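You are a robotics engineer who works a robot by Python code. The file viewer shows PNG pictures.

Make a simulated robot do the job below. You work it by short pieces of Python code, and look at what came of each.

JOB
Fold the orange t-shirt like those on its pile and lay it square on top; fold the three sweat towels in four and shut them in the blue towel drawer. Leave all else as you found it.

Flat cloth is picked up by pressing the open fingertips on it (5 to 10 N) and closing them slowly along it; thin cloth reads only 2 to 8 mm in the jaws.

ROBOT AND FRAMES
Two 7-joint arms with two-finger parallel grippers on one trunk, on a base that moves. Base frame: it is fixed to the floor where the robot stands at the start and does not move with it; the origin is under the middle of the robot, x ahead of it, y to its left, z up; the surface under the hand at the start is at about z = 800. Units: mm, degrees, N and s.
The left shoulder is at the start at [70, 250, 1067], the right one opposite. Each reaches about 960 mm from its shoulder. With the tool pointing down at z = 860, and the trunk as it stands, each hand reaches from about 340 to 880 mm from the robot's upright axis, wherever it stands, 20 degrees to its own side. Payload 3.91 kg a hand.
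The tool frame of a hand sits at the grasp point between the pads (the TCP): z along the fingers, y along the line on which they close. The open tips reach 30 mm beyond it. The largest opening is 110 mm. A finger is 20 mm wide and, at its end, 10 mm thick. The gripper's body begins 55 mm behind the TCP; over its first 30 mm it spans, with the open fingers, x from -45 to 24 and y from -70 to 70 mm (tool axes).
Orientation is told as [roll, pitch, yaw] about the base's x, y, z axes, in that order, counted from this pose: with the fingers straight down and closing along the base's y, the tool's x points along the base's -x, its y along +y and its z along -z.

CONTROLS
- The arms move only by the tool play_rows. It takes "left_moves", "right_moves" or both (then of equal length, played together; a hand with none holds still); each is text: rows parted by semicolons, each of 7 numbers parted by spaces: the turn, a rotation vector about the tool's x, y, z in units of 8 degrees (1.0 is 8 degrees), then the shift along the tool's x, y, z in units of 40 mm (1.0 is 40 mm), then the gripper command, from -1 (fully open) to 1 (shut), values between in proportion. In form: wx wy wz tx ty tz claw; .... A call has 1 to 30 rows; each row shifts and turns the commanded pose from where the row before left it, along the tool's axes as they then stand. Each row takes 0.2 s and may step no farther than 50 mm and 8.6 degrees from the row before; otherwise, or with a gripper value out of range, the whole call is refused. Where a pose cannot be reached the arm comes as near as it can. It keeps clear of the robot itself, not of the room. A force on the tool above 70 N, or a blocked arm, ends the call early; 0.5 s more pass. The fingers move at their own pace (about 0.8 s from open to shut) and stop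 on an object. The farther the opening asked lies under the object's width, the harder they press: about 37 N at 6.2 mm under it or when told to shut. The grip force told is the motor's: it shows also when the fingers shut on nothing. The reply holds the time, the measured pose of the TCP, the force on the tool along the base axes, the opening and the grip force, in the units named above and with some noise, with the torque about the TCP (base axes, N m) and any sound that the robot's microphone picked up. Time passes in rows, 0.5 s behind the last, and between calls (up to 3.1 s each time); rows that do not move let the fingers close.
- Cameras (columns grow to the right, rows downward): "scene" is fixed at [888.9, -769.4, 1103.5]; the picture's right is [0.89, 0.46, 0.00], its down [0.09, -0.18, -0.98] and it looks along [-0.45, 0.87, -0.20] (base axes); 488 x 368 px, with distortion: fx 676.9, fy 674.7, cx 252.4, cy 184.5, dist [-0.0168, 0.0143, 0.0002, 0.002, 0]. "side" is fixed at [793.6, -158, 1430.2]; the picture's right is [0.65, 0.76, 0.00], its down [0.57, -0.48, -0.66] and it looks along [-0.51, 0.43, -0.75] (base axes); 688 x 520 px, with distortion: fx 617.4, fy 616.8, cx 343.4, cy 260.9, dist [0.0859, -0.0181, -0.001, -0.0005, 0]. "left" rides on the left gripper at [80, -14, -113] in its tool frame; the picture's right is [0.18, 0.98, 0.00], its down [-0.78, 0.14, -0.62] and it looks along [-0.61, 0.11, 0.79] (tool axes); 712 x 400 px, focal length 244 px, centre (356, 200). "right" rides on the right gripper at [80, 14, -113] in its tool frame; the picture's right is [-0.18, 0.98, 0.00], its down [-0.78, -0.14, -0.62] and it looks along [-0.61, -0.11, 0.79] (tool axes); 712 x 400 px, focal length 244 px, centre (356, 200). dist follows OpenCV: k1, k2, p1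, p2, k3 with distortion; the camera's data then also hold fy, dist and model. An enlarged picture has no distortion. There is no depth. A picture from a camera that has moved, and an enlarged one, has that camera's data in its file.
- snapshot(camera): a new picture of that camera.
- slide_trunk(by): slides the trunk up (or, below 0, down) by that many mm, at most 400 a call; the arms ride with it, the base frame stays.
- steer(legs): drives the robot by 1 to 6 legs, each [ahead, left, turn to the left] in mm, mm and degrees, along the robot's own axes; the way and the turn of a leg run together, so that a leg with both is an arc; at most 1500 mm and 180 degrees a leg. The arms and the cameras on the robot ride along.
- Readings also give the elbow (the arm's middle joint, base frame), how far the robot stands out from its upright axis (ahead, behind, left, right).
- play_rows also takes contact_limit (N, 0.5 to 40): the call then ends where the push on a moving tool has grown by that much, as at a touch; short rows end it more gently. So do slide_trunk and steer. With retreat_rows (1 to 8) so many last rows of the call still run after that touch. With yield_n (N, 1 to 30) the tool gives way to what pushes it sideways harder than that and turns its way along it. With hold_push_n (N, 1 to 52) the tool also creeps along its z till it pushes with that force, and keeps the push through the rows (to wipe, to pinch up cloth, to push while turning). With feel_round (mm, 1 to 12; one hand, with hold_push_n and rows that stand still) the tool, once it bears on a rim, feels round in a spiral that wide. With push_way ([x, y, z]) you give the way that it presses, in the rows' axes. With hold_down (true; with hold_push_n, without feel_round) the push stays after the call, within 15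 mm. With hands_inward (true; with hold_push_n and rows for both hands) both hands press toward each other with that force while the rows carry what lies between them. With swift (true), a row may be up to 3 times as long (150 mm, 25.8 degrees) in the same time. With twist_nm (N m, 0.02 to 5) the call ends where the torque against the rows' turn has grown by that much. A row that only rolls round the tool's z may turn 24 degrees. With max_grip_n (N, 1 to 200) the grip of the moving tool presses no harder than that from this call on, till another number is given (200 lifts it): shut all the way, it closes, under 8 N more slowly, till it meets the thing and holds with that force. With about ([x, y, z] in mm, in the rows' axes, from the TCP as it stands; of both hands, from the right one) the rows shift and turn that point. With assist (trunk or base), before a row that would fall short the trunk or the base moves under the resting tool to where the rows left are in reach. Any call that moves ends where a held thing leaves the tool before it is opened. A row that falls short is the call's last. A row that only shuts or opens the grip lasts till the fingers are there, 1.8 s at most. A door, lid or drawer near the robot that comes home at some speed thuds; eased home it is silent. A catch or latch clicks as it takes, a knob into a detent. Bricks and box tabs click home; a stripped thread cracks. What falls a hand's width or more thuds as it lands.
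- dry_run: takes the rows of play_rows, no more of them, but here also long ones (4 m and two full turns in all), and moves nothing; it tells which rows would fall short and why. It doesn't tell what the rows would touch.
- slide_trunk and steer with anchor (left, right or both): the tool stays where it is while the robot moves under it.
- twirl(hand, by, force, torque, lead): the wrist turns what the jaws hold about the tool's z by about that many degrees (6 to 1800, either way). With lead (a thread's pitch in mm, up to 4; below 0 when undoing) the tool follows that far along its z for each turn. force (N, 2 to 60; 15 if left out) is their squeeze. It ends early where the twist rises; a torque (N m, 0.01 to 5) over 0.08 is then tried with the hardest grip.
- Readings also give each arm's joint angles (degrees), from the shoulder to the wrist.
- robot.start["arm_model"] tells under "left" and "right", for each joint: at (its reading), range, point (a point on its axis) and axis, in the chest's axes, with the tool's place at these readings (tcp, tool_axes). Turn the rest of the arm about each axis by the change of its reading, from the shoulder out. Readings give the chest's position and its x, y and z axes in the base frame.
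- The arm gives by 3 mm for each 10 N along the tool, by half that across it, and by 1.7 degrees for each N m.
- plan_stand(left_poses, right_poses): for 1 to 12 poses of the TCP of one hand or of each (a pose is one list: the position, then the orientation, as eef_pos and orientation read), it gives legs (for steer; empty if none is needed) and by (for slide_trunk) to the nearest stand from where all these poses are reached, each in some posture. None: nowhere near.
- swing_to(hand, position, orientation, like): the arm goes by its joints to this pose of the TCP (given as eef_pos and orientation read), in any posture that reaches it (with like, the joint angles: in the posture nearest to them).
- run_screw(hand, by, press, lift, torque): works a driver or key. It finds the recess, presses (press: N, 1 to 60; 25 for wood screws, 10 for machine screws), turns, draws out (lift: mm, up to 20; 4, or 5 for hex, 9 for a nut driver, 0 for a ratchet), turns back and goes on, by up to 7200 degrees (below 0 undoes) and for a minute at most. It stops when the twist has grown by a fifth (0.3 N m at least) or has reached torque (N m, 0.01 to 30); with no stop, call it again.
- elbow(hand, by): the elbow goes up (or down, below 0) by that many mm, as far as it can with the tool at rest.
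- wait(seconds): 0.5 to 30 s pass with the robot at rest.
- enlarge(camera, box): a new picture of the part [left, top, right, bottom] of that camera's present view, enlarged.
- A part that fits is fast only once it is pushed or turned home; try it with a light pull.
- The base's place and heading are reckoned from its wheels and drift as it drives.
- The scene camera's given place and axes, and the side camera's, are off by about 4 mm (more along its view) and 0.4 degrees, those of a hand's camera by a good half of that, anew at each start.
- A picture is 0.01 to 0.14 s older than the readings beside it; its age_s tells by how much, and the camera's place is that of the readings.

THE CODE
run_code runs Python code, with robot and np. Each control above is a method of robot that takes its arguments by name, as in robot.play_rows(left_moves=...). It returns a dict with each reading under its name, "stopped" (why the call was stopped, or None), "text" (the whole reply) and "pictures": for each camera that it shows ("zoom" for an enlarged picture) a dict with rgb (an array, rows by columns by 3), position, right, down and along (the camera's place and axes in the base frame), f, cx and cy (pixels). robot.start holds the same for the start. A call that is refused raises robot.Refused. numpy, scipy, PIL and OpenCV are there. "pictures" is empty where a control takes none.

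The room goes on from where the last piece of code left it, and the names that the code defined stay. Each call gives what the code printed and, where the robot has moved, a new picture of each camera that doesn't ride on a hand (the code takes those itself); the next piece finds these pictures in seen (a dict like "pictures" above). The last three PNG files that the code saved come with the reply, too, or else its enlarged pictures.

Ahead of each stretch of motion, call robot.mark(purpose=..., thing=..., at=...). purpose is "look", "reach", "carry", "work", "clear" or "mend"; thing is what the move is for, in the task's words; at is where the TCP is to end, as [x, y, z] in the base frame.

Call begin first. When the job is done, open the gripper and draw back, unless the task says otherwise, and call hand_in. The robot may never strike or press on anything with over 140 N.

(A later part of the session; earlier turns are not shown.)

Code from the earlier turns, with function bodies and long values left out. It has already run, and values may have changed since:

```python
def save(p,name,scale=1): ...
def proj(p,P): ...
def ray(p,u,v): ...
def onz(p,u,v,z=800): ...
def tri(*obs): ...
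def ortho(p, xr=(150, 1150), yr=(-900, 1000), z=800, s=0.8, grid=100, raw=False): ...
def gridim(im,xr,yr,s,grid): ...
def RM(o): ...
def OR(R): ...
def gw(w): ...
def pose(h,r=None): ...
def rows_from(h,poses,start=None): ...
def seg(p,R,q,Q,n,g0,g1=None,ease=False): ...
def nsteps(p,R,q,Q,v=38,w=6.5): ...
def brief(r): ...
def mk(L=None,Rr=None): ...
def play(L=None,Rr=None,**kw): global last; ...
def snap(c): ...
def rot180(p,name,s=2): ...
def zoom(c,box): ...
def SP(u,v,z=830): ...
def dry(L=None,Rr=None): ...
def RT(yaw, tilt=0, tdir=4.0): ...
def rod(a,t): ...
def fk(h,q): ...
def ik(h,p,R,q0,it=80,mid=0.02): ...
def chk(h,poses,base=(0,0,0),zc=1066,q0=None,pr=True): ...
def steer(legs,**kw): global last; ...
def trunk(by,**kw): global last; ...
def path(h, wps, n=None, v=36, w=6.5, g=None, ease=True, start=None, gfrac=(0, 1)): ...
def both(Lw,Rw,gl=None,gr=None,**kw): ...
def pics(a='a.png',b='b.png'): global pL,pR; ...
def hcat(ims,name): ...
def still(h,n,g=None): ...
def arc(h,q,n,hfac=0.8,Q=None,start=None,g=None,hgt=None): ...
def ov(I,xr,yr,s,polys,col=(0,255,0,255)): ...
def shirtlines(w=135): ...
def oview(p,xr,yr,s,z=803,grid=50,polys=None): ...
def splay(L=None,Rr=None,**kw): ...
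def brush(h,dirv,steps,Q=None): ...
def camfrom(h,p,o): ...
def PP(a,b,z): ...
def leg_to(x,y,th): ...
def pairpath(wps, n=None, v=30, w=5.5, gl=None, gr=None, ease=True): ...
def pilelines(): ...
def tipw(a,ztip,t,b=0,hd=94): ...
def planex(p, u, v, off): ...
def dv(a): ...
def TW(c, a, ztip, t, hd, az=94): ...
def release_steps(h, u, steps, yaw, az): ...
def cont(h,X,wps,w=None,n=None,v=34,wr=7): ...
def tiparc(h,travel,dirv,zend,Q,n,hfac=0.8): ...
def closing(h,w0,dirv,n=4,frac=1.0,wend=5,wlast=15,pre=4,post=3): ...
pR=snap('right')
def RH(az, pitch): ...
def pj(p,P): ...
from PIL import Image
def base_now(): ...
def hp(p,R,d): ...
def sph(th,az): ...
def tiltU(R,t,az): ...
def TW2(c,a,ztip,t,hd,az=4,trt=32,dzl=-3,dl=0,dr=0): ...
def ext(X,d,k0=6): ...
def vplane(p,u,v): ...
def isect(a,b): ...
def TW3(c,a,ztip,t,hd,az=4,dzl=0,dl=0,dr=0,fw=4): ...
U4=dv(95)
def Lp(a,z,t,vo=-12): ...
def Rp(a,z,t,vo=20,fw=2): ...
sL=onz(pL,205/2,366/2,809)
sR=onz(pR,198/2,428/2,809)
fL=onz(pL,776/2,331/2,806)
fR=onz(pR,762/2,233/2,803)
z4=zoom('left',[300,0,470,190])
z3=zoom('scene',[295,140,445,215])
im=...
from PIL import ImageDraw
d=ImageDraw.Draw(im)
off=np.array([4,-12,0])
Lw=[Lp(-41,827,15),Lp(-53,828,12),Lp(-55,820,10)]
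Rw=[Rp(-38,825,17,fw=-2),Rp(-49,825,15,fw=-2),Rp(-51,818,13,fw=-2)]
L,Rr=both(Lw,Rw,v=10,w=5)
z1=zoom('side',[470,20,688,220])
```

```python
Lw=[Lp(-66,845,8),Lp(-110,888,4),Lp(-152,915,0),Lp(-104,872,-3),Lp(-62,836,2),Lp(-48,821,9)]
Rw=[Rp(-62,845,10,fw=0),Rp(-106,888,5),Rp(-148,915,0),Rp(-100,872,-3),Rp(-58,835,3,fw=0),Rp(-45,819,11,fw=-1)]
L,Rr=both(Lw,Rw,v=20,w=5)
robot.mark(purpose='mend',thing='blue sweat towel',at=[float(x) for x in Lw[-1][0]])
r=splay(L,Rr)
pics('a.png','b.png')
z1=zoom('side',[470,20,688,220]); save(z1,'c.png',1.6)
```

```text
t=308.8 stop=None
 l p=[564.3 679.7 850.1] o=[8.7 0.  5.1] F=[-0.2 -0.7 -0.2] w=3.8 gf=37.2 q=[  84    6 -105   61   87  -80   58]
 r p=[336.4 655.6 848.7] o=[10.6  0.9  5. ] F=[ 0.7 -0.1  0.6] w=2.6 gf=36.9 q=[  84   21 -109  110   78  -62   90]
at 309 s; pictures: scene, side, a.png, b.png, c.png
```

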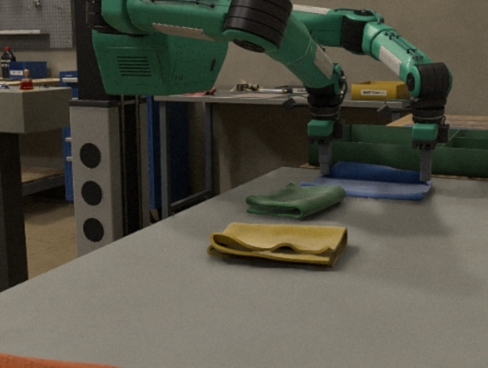

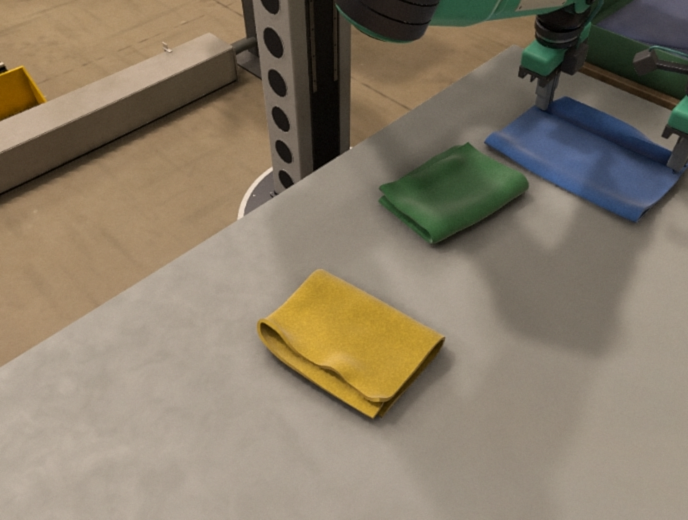

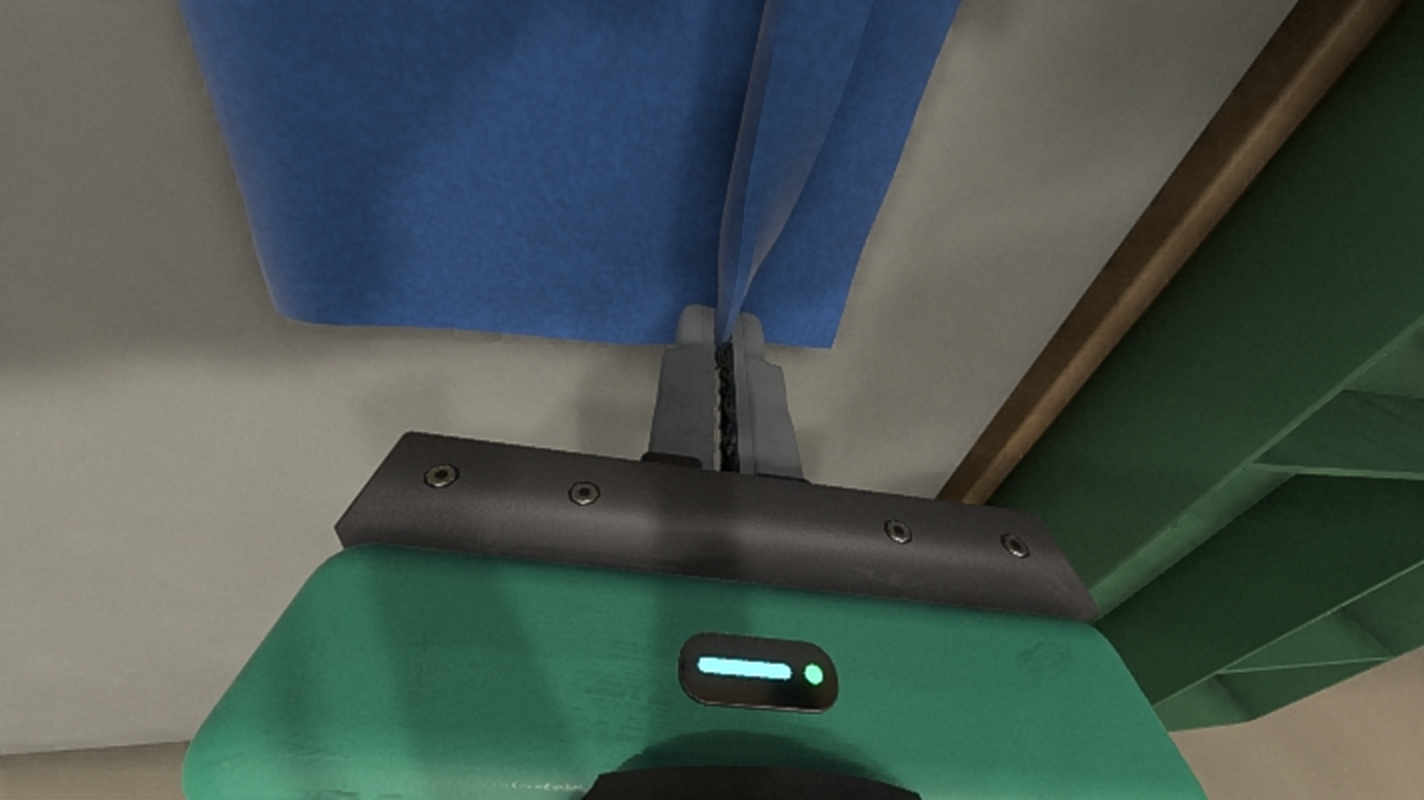

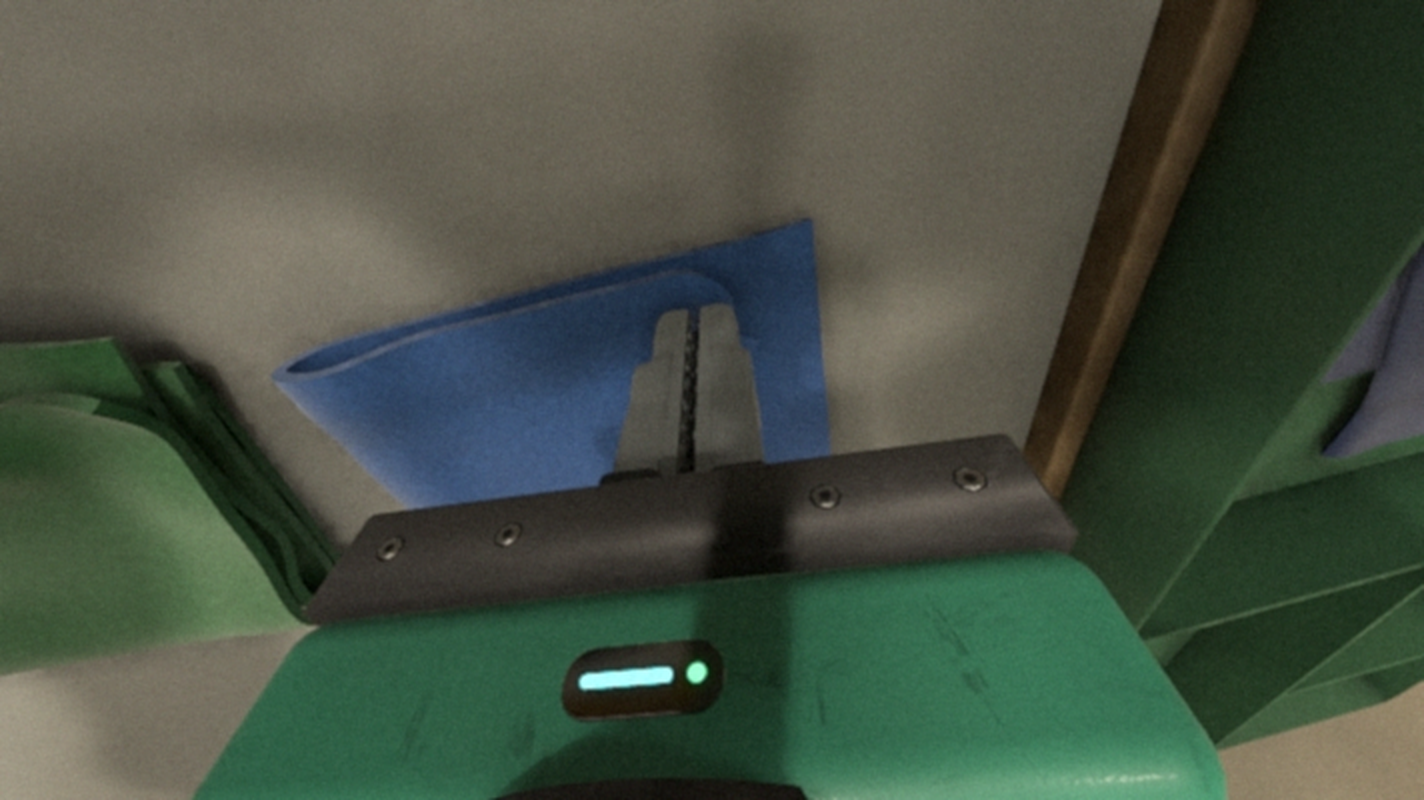

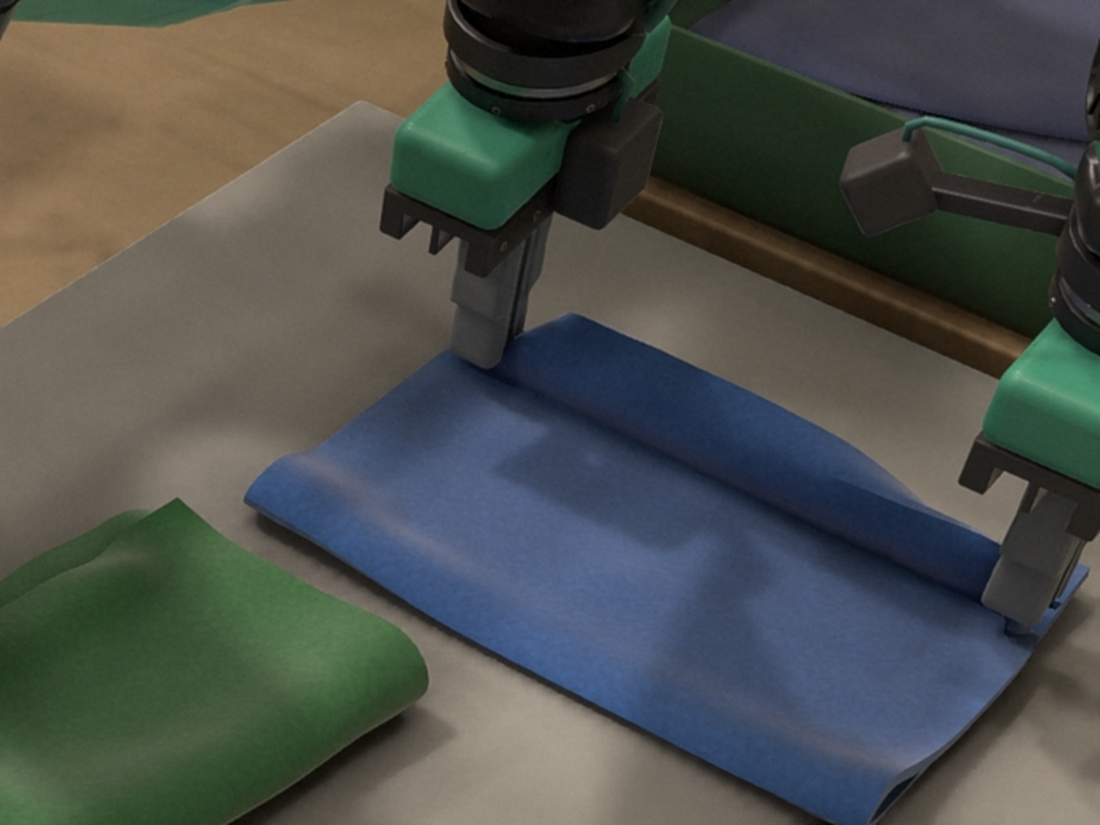

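```python
sL=onz(pL,276/2,308/2,809); sR=onz(pR,272/2,377/2,809); fL=onz(pL,832/2,347/2,808); fR=onz(pR,811/2,219/2,803)
print(sL,sR,fL,fR,(fL-sL)@U4,(fR-sR)@U4)
z2=zoom('right',[310,105,410,195]); save(z2,'a.png',1.8)
z3=zoom('side',[640,110,688,170]); save(z3,'b.png',1.5)
```

```text
[587.21844723 552.44958234 809.        ] [330.94587435 518.97809281 809.        ] [570.17048559 737.21085152 808.        ] [309.31349922 700.2087964  803.        ] 185.54402452709962 182.4264517655686
at 309 s; pictures: a.png, b.png
```

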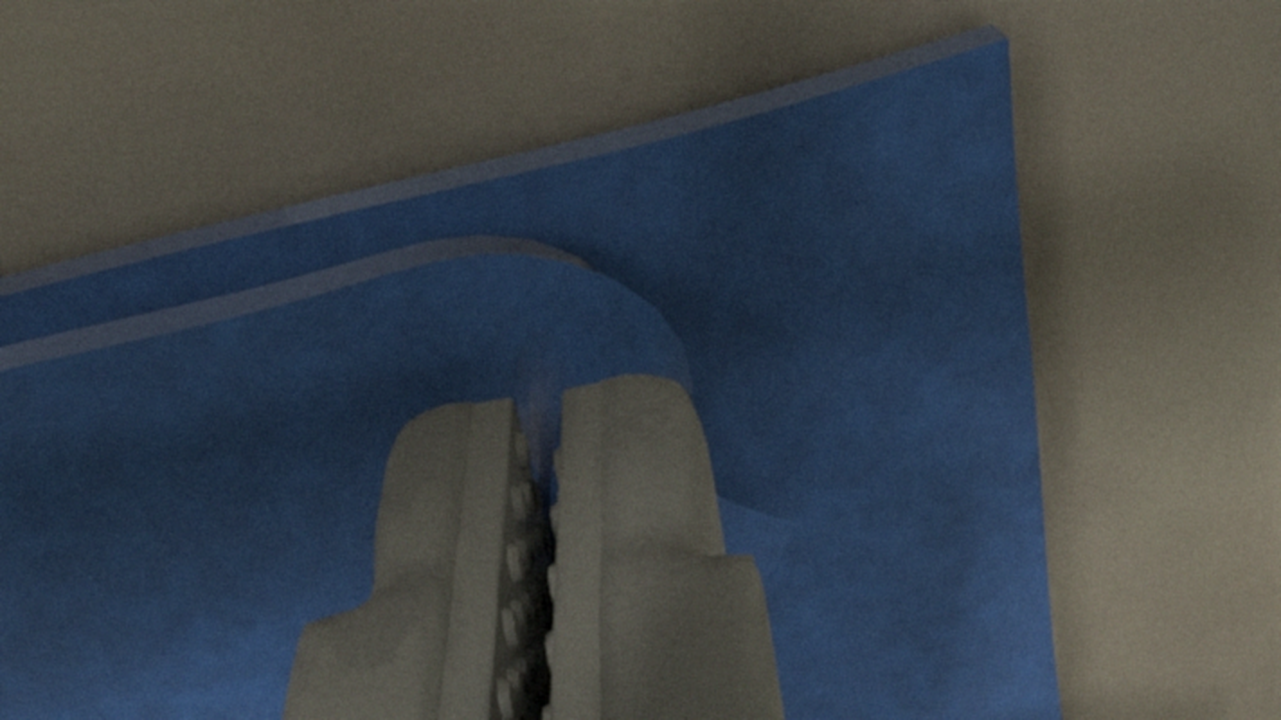

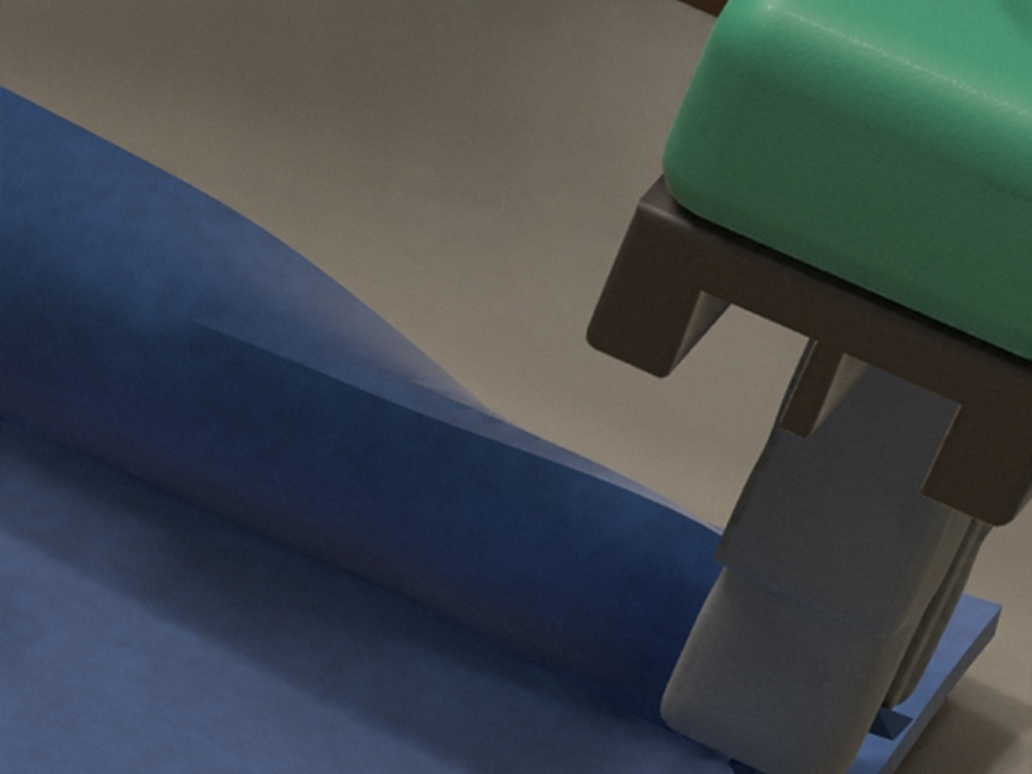

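```python
stL=[(0,1,14,8),(1,3,24,7),(2,6,26,6)]
L=release_steps('left',U4,stL,5,95); Rr=release_steps('right',U4,[(0,1,14,10),(0,4,24,9),(0,8,26,8)],5,95)
robot.mark(purpose='clear',thing='blue sweat towel',at=[float(x) for x in L[-1][0]])
r=splay(L,Rr)
pics('a.png','b.png')
z1=zoom('side',[470,20,688,220]); save(z1,'c.png',1.6)
```

```text
t=310.1 stop=None
 l p=[562.9 683.2 856.6] o=[ 5.9 -0.2  5.1] F=[ 0.2 -0.2 -0.4] w=26.9 gf=0.2 q=[  84    8 -104   64   87  -79   59]
 r p=[336.  656.4 856.4] o=[8.4 0.3 5.1] F=[ 0.  -0.1  0.2] w=24.6 gf=0.1 q=[  86   20 -109  110   78  -64   92]
at 310 s; pictures: scene, side, a.png, b.png, c.png
```

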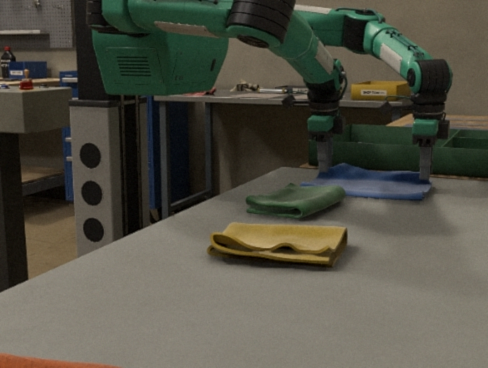

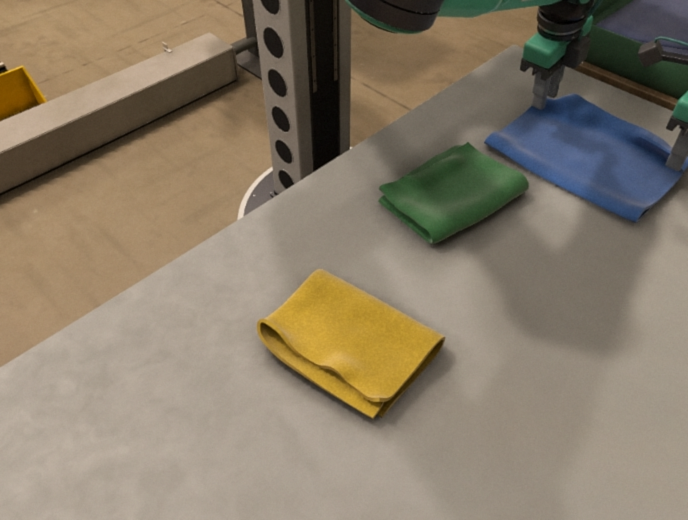

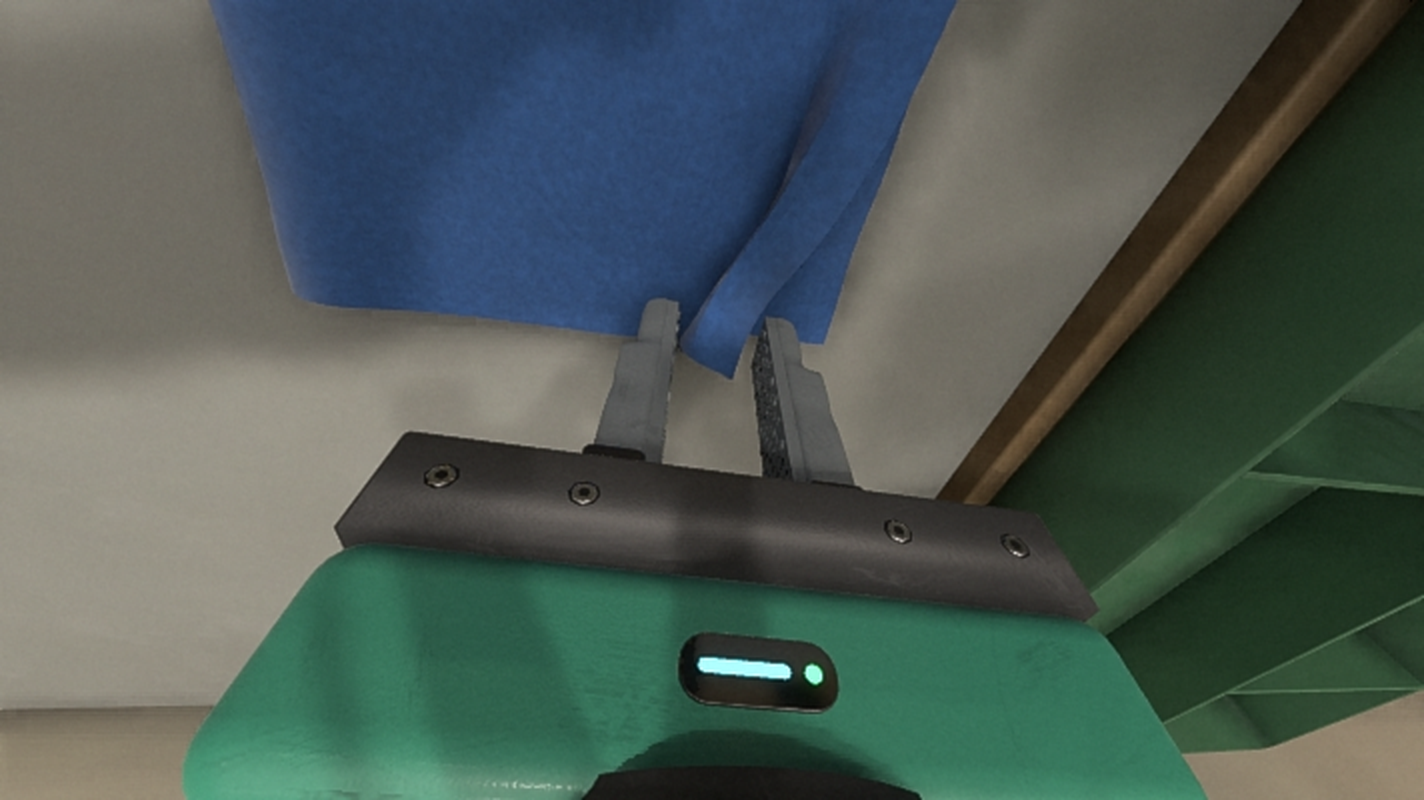

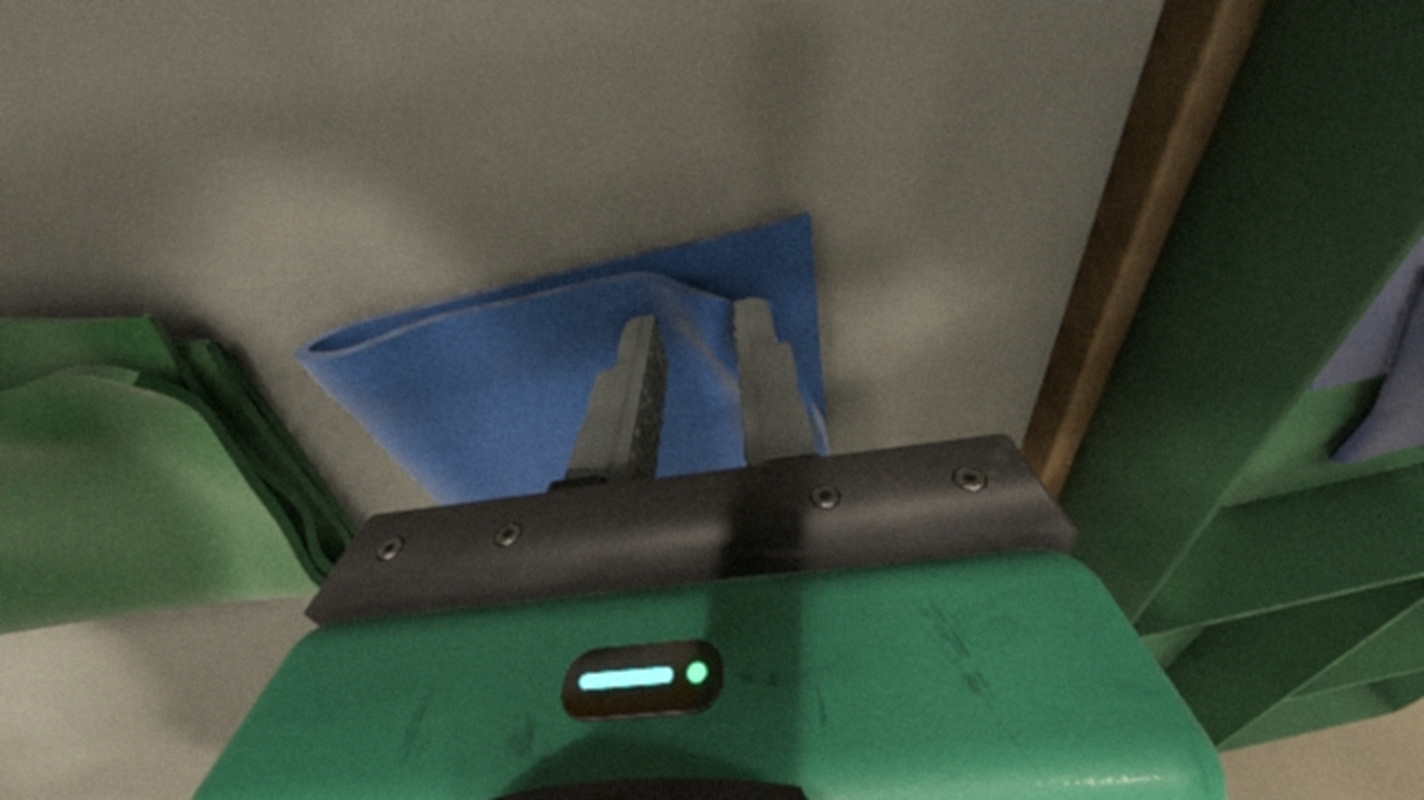

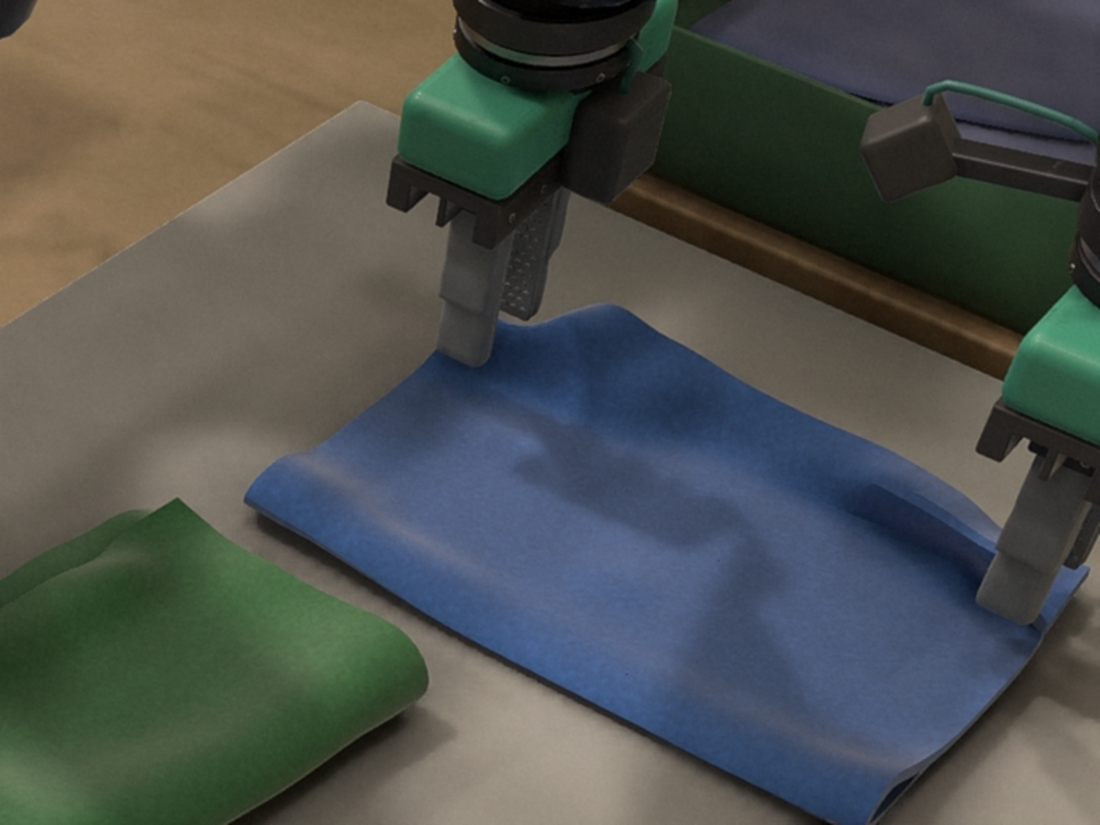

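```python
z2=zoom('right',[300,100,430,235]); save(z2,'a.png',1.8)
z3=zoom('left',[300,80,450,210]); save(z3,'b.png',1.8)
z4=zoom('scene',[295,145,445,205]); save(z4,'c.png',2.6)
```

```text
at 310 s; pictures: a.png, b.png, c.png
```

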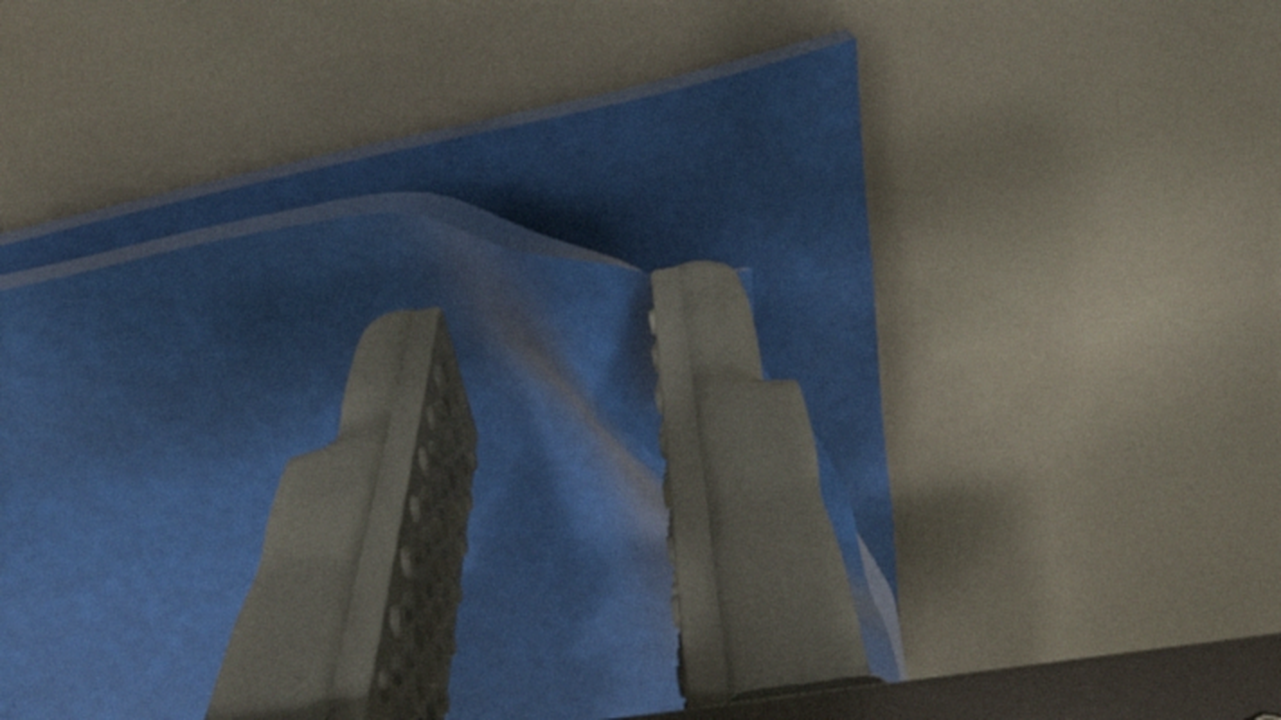

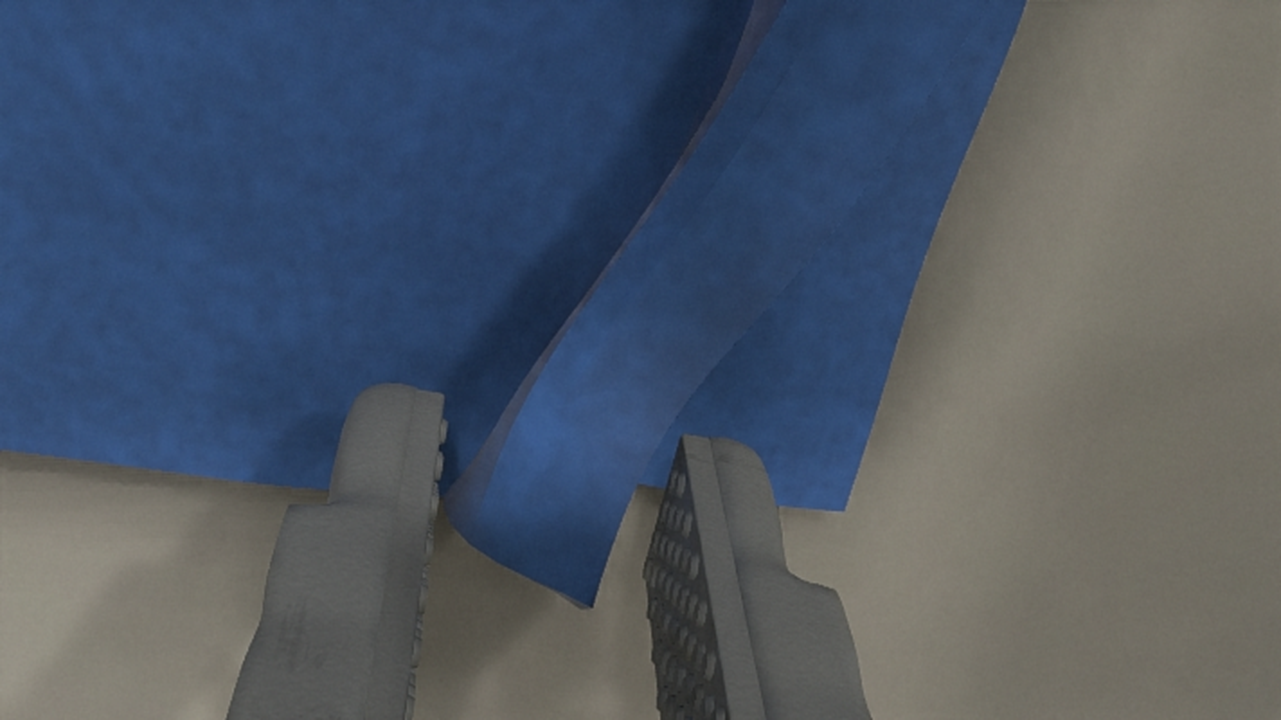

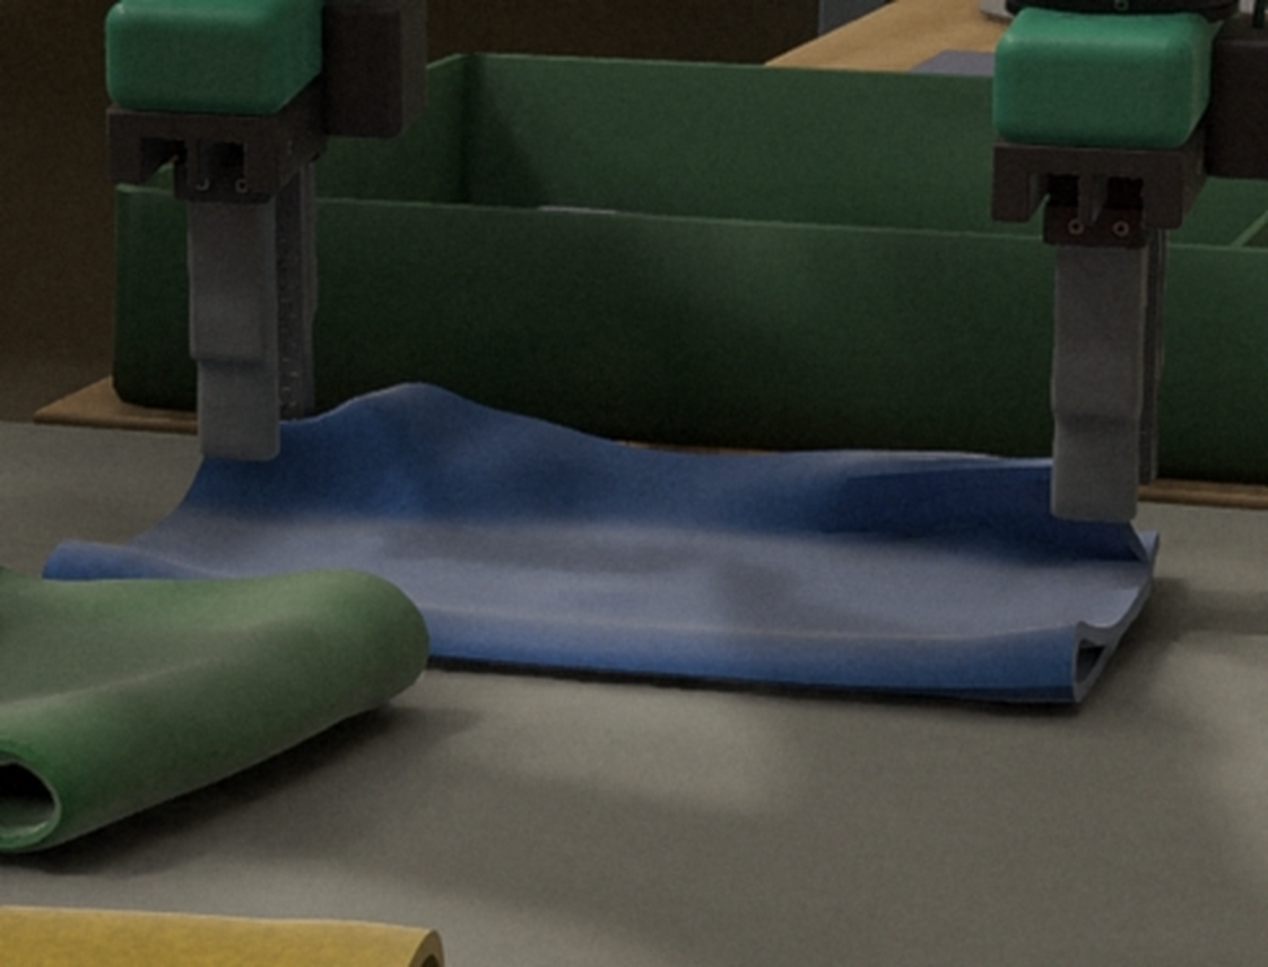

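```python
Lr=release_steps('left',U4,[(4,-8,26,11),(15,-12,26,12),(31,-12,26,12),(49,-12,26,12),(66,-11,26,12),(73,10,30,9),(70,42,36,5)],5,95)
Rr_=release_steps('right',dv(104),[(4,-10,26,11),(15,-15.5,26,12),(31,-15.5,26,12),(49,-15.5,26,12),(66,-14,26,12),(73,10,30,9),(70,42,36,5)],5,95)
L=cont('left',Lr,[(np.array([560,735,925.]),RT(-35,0)),(np.array([562,712,897.]),RT(-85,5,185))],w=42,n=16)
Rr=cont('right',Rr_,[(np.array([400,635,930.]),RT(35,0)),(np.array([500,580,925.]),RT(72,2,185)),(np.array([573,576,897.]),RT(95,5,185))],w=42,n=16)
print(len(L),len(Rr),dry(L,Rr))
robot.mark(purpose='work',thing='blue sweat towel',at=[float(x) for x in L[6][0]])
r=splay(L[:7],Rr[:7])
pics('a.png','b.png')
z1=zoom('side',[470,20,688,220]); save(z1,'c.png',1.6)
LB,RB=L,Rr
```

```text
23 23 every row is in reach
t=312.7 stop=None
 l p=[557.8 753.6 898.6] o=[5.2 0.  4.8] F=[ 0.1 -0.6 -0.3] w=35.8 gf=0.1 q=[  88   18 -104   73   90  -80   56]
 r p=[317.9 726.9 897.7] o=[ 5.  -0.1  5.2] F=[ 0.   0.2 -0.4] w=35.5 gf=0.0 q=[  89    9 -105  106   84  -71   97]
at 313 s; pictures: scene, side, a.png, b.png, c.png
```

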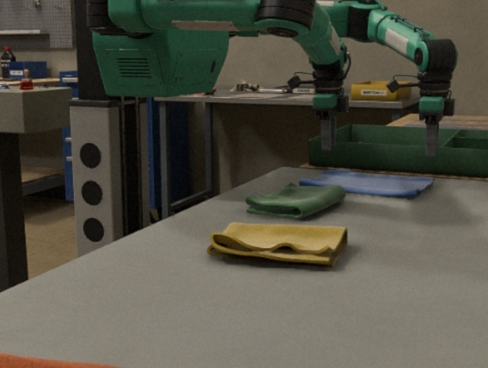

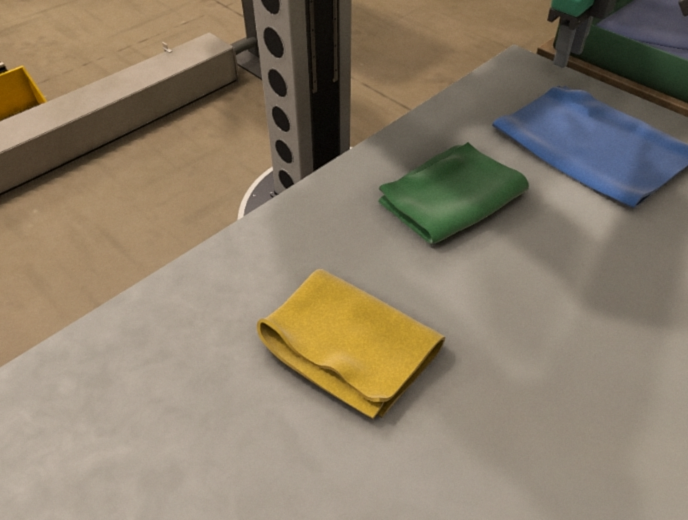

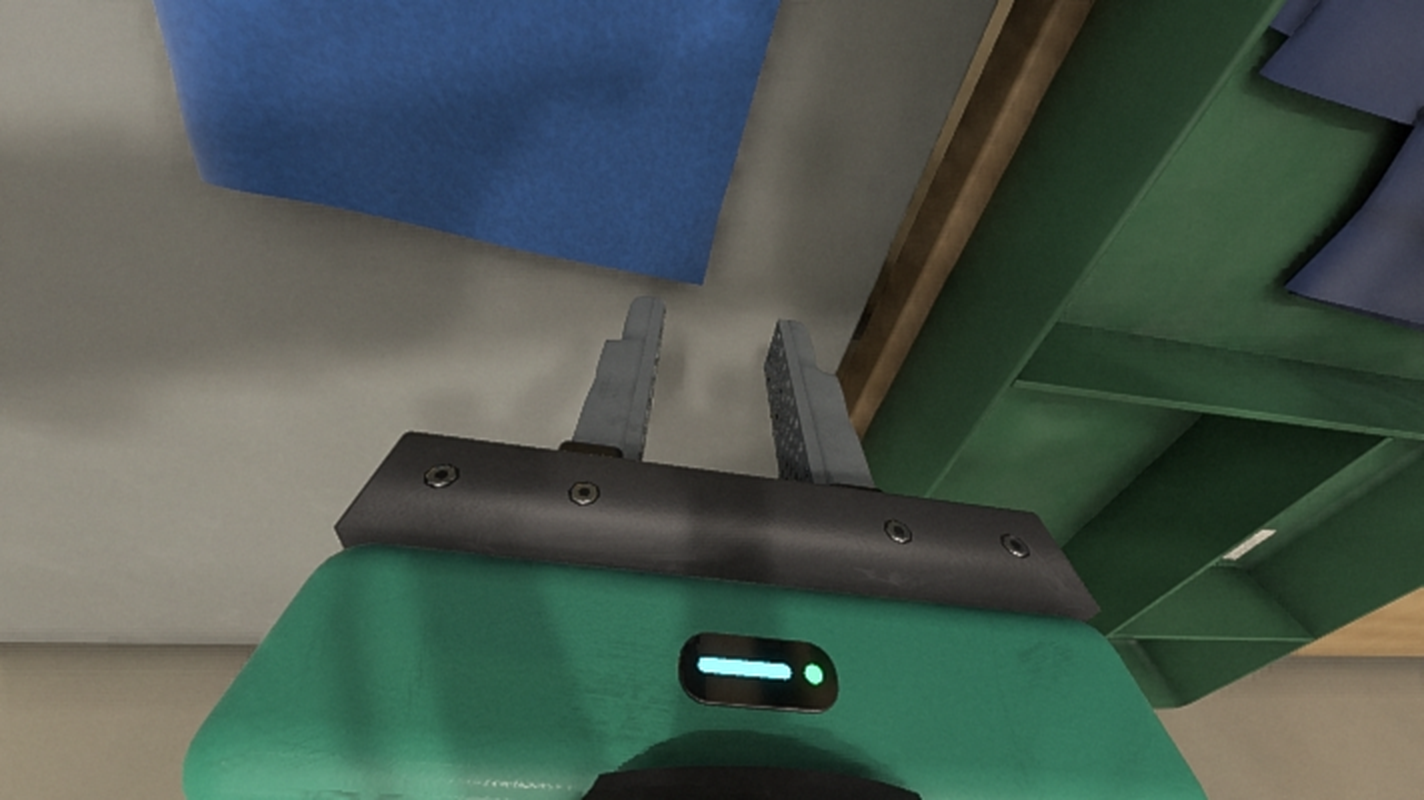

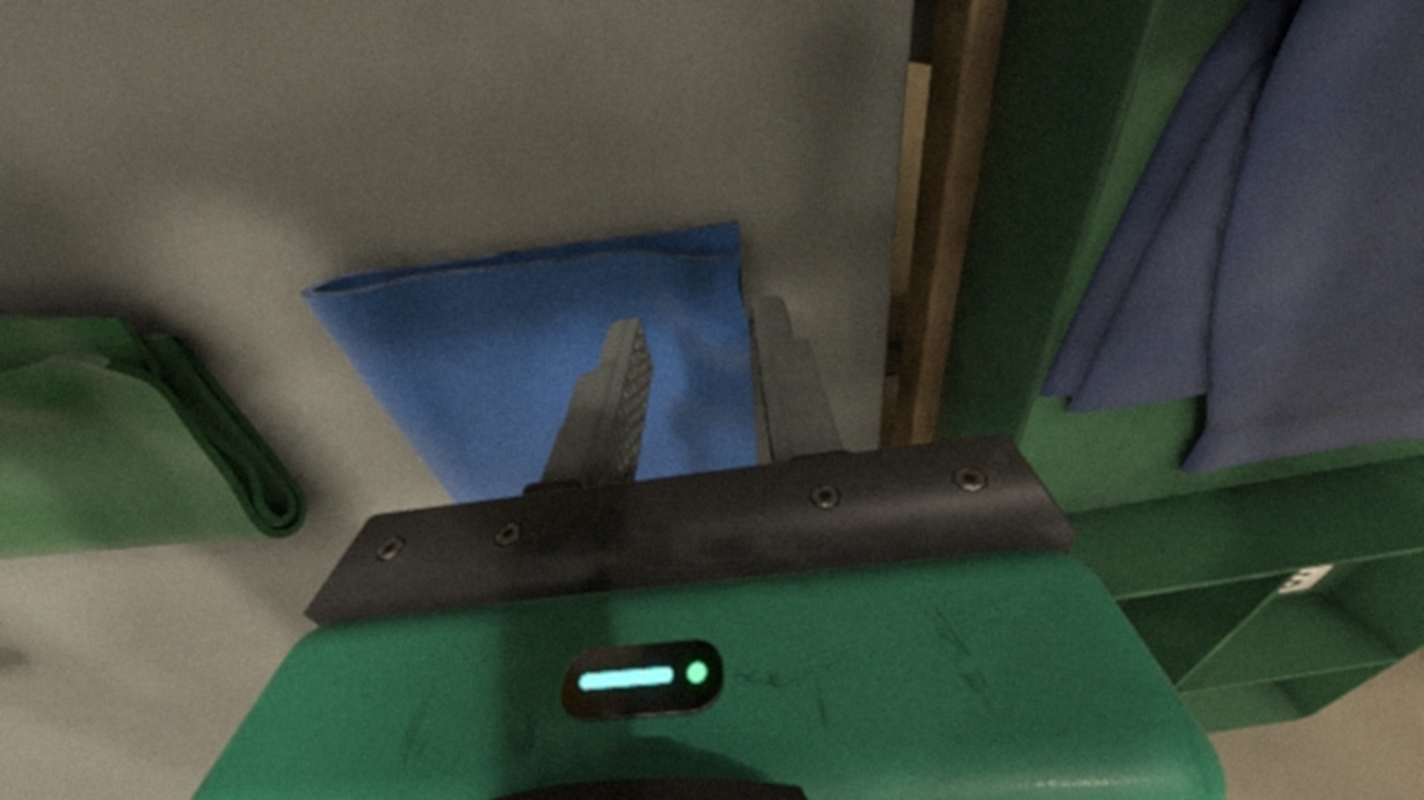

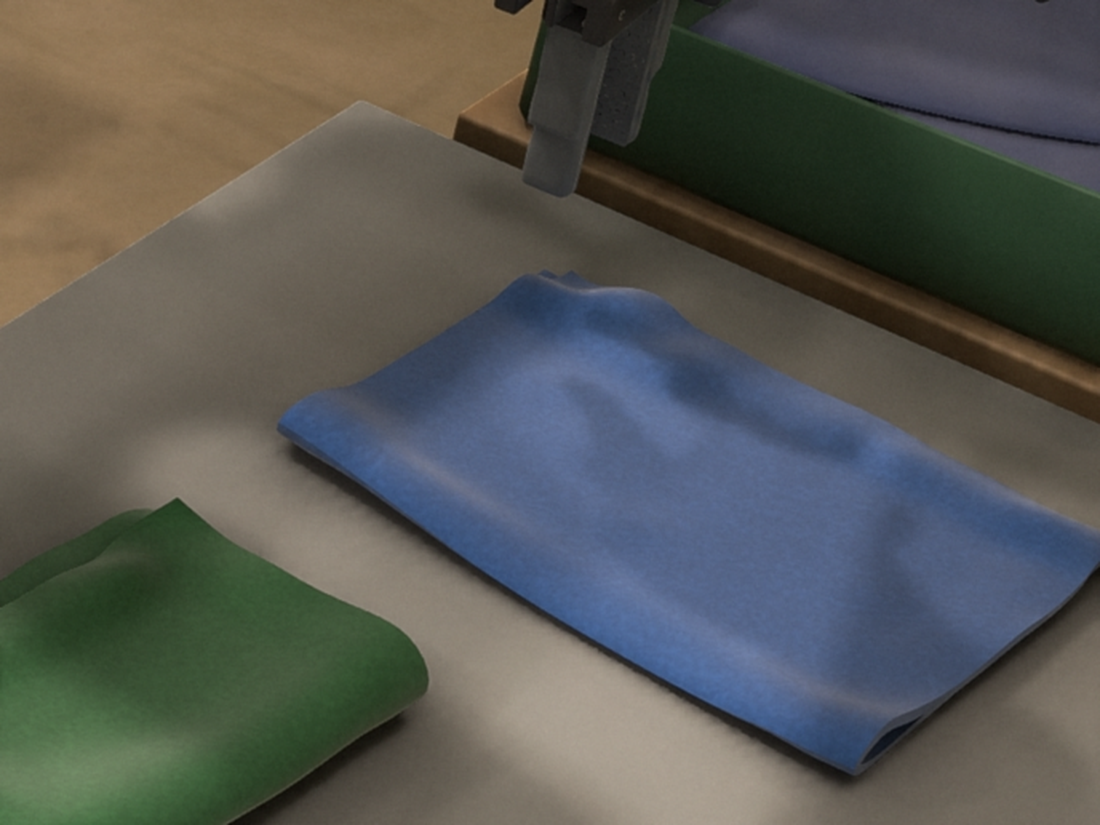

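```python
print('far open',onz(pL,703/2,284/2,808),'far spine',onz(pL,203/2,180/2,809))
print('near open',onz(pR,738/2,222/2,803),onz(pR,740/2,256/2,808),'near spine',onz(pR,303/2,292/2,809))
print('table edge',onz(pL,905/2,215/2,800),onz(pL,840/2,365/2,800))
print('tray rim z=900',onz(pL,1055/2,320/2,900),onz(pL,1200/2,120/2,900),' z=880',onz(pL,1055/2,320/2,880))
sc=snap('scene'); sd=snap('side'); print('tray corner',tri((sc,309,140),(sd,561,13)))
```

```text
far open [569.97736138 760.87223525 808.        ] far spine [570.04736294 574.79274403 809.        ]
near open [304.4398485  746.90867788 803.        ] [317.37145797 746.38987427 808.        ] near spine [309.91112423 563.28978582 809.        ]
table edge [522.02174327 841.61673882 800.        ] [603.08270511 847.01798388 800.        ]
tray rim z=900 [517.8747159  841.80160166 900.        ] [468.04666993 839.15358137 900.        ]  z=880 [524.7779195  863.50171045 880.        ]
tray corner (array([211.31342923, 854.62968554, 868.20398296]), [0.35869793152617385, 0.358697931526133])
at 313 s; pictures: none, as the robot has not moved
```

```python
Lw=[(np.array([556,748,915.]),RT(-35,1,181)),(np.array([557,736,890.]),RT(-89,5,181))]
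Rw=[(np.array([390,655,925.]),RT(35,0)),(np.array([490,603,920.]),RT(70,2,181)),(np.array([557,598,888.]),RT(91,5,181))]
L,Rr=both(Lw,Rw,gl=gw(42),gr=gw(42))
robot.mark(purpose='reach',thing='blue sweat towel',at=[float(x) for x in L[-1][0]])
r=splay(L,Rr)
pics('a.png','b.png')
A=oview(pL,(280,640),(520,800),2,z=805); Bq=oview(pR,(280,640),(520,800),2,z=805); hcat([A,Bq],'c.png')
```

```text
t=316.4 stop=None
 l p=[557.3 735.  890.2] o=[ -5.2  -0.2 -89.1] F=[-0.1 -0.5  0.2] w=41.9 gf=0.1 q=[ 84  17 -98  68  92 -82 -42]
 r p=[557.6 597.  889.7] o=[ 5.2  0.1 90.8] F=[ 0.1 -0.1  0.1] w=41.6 gf=0.1 q=[  86   16 -102   70   95  -79  -34]
at 316 s; pictures: scene, side, a.png, b.png, c.png
```

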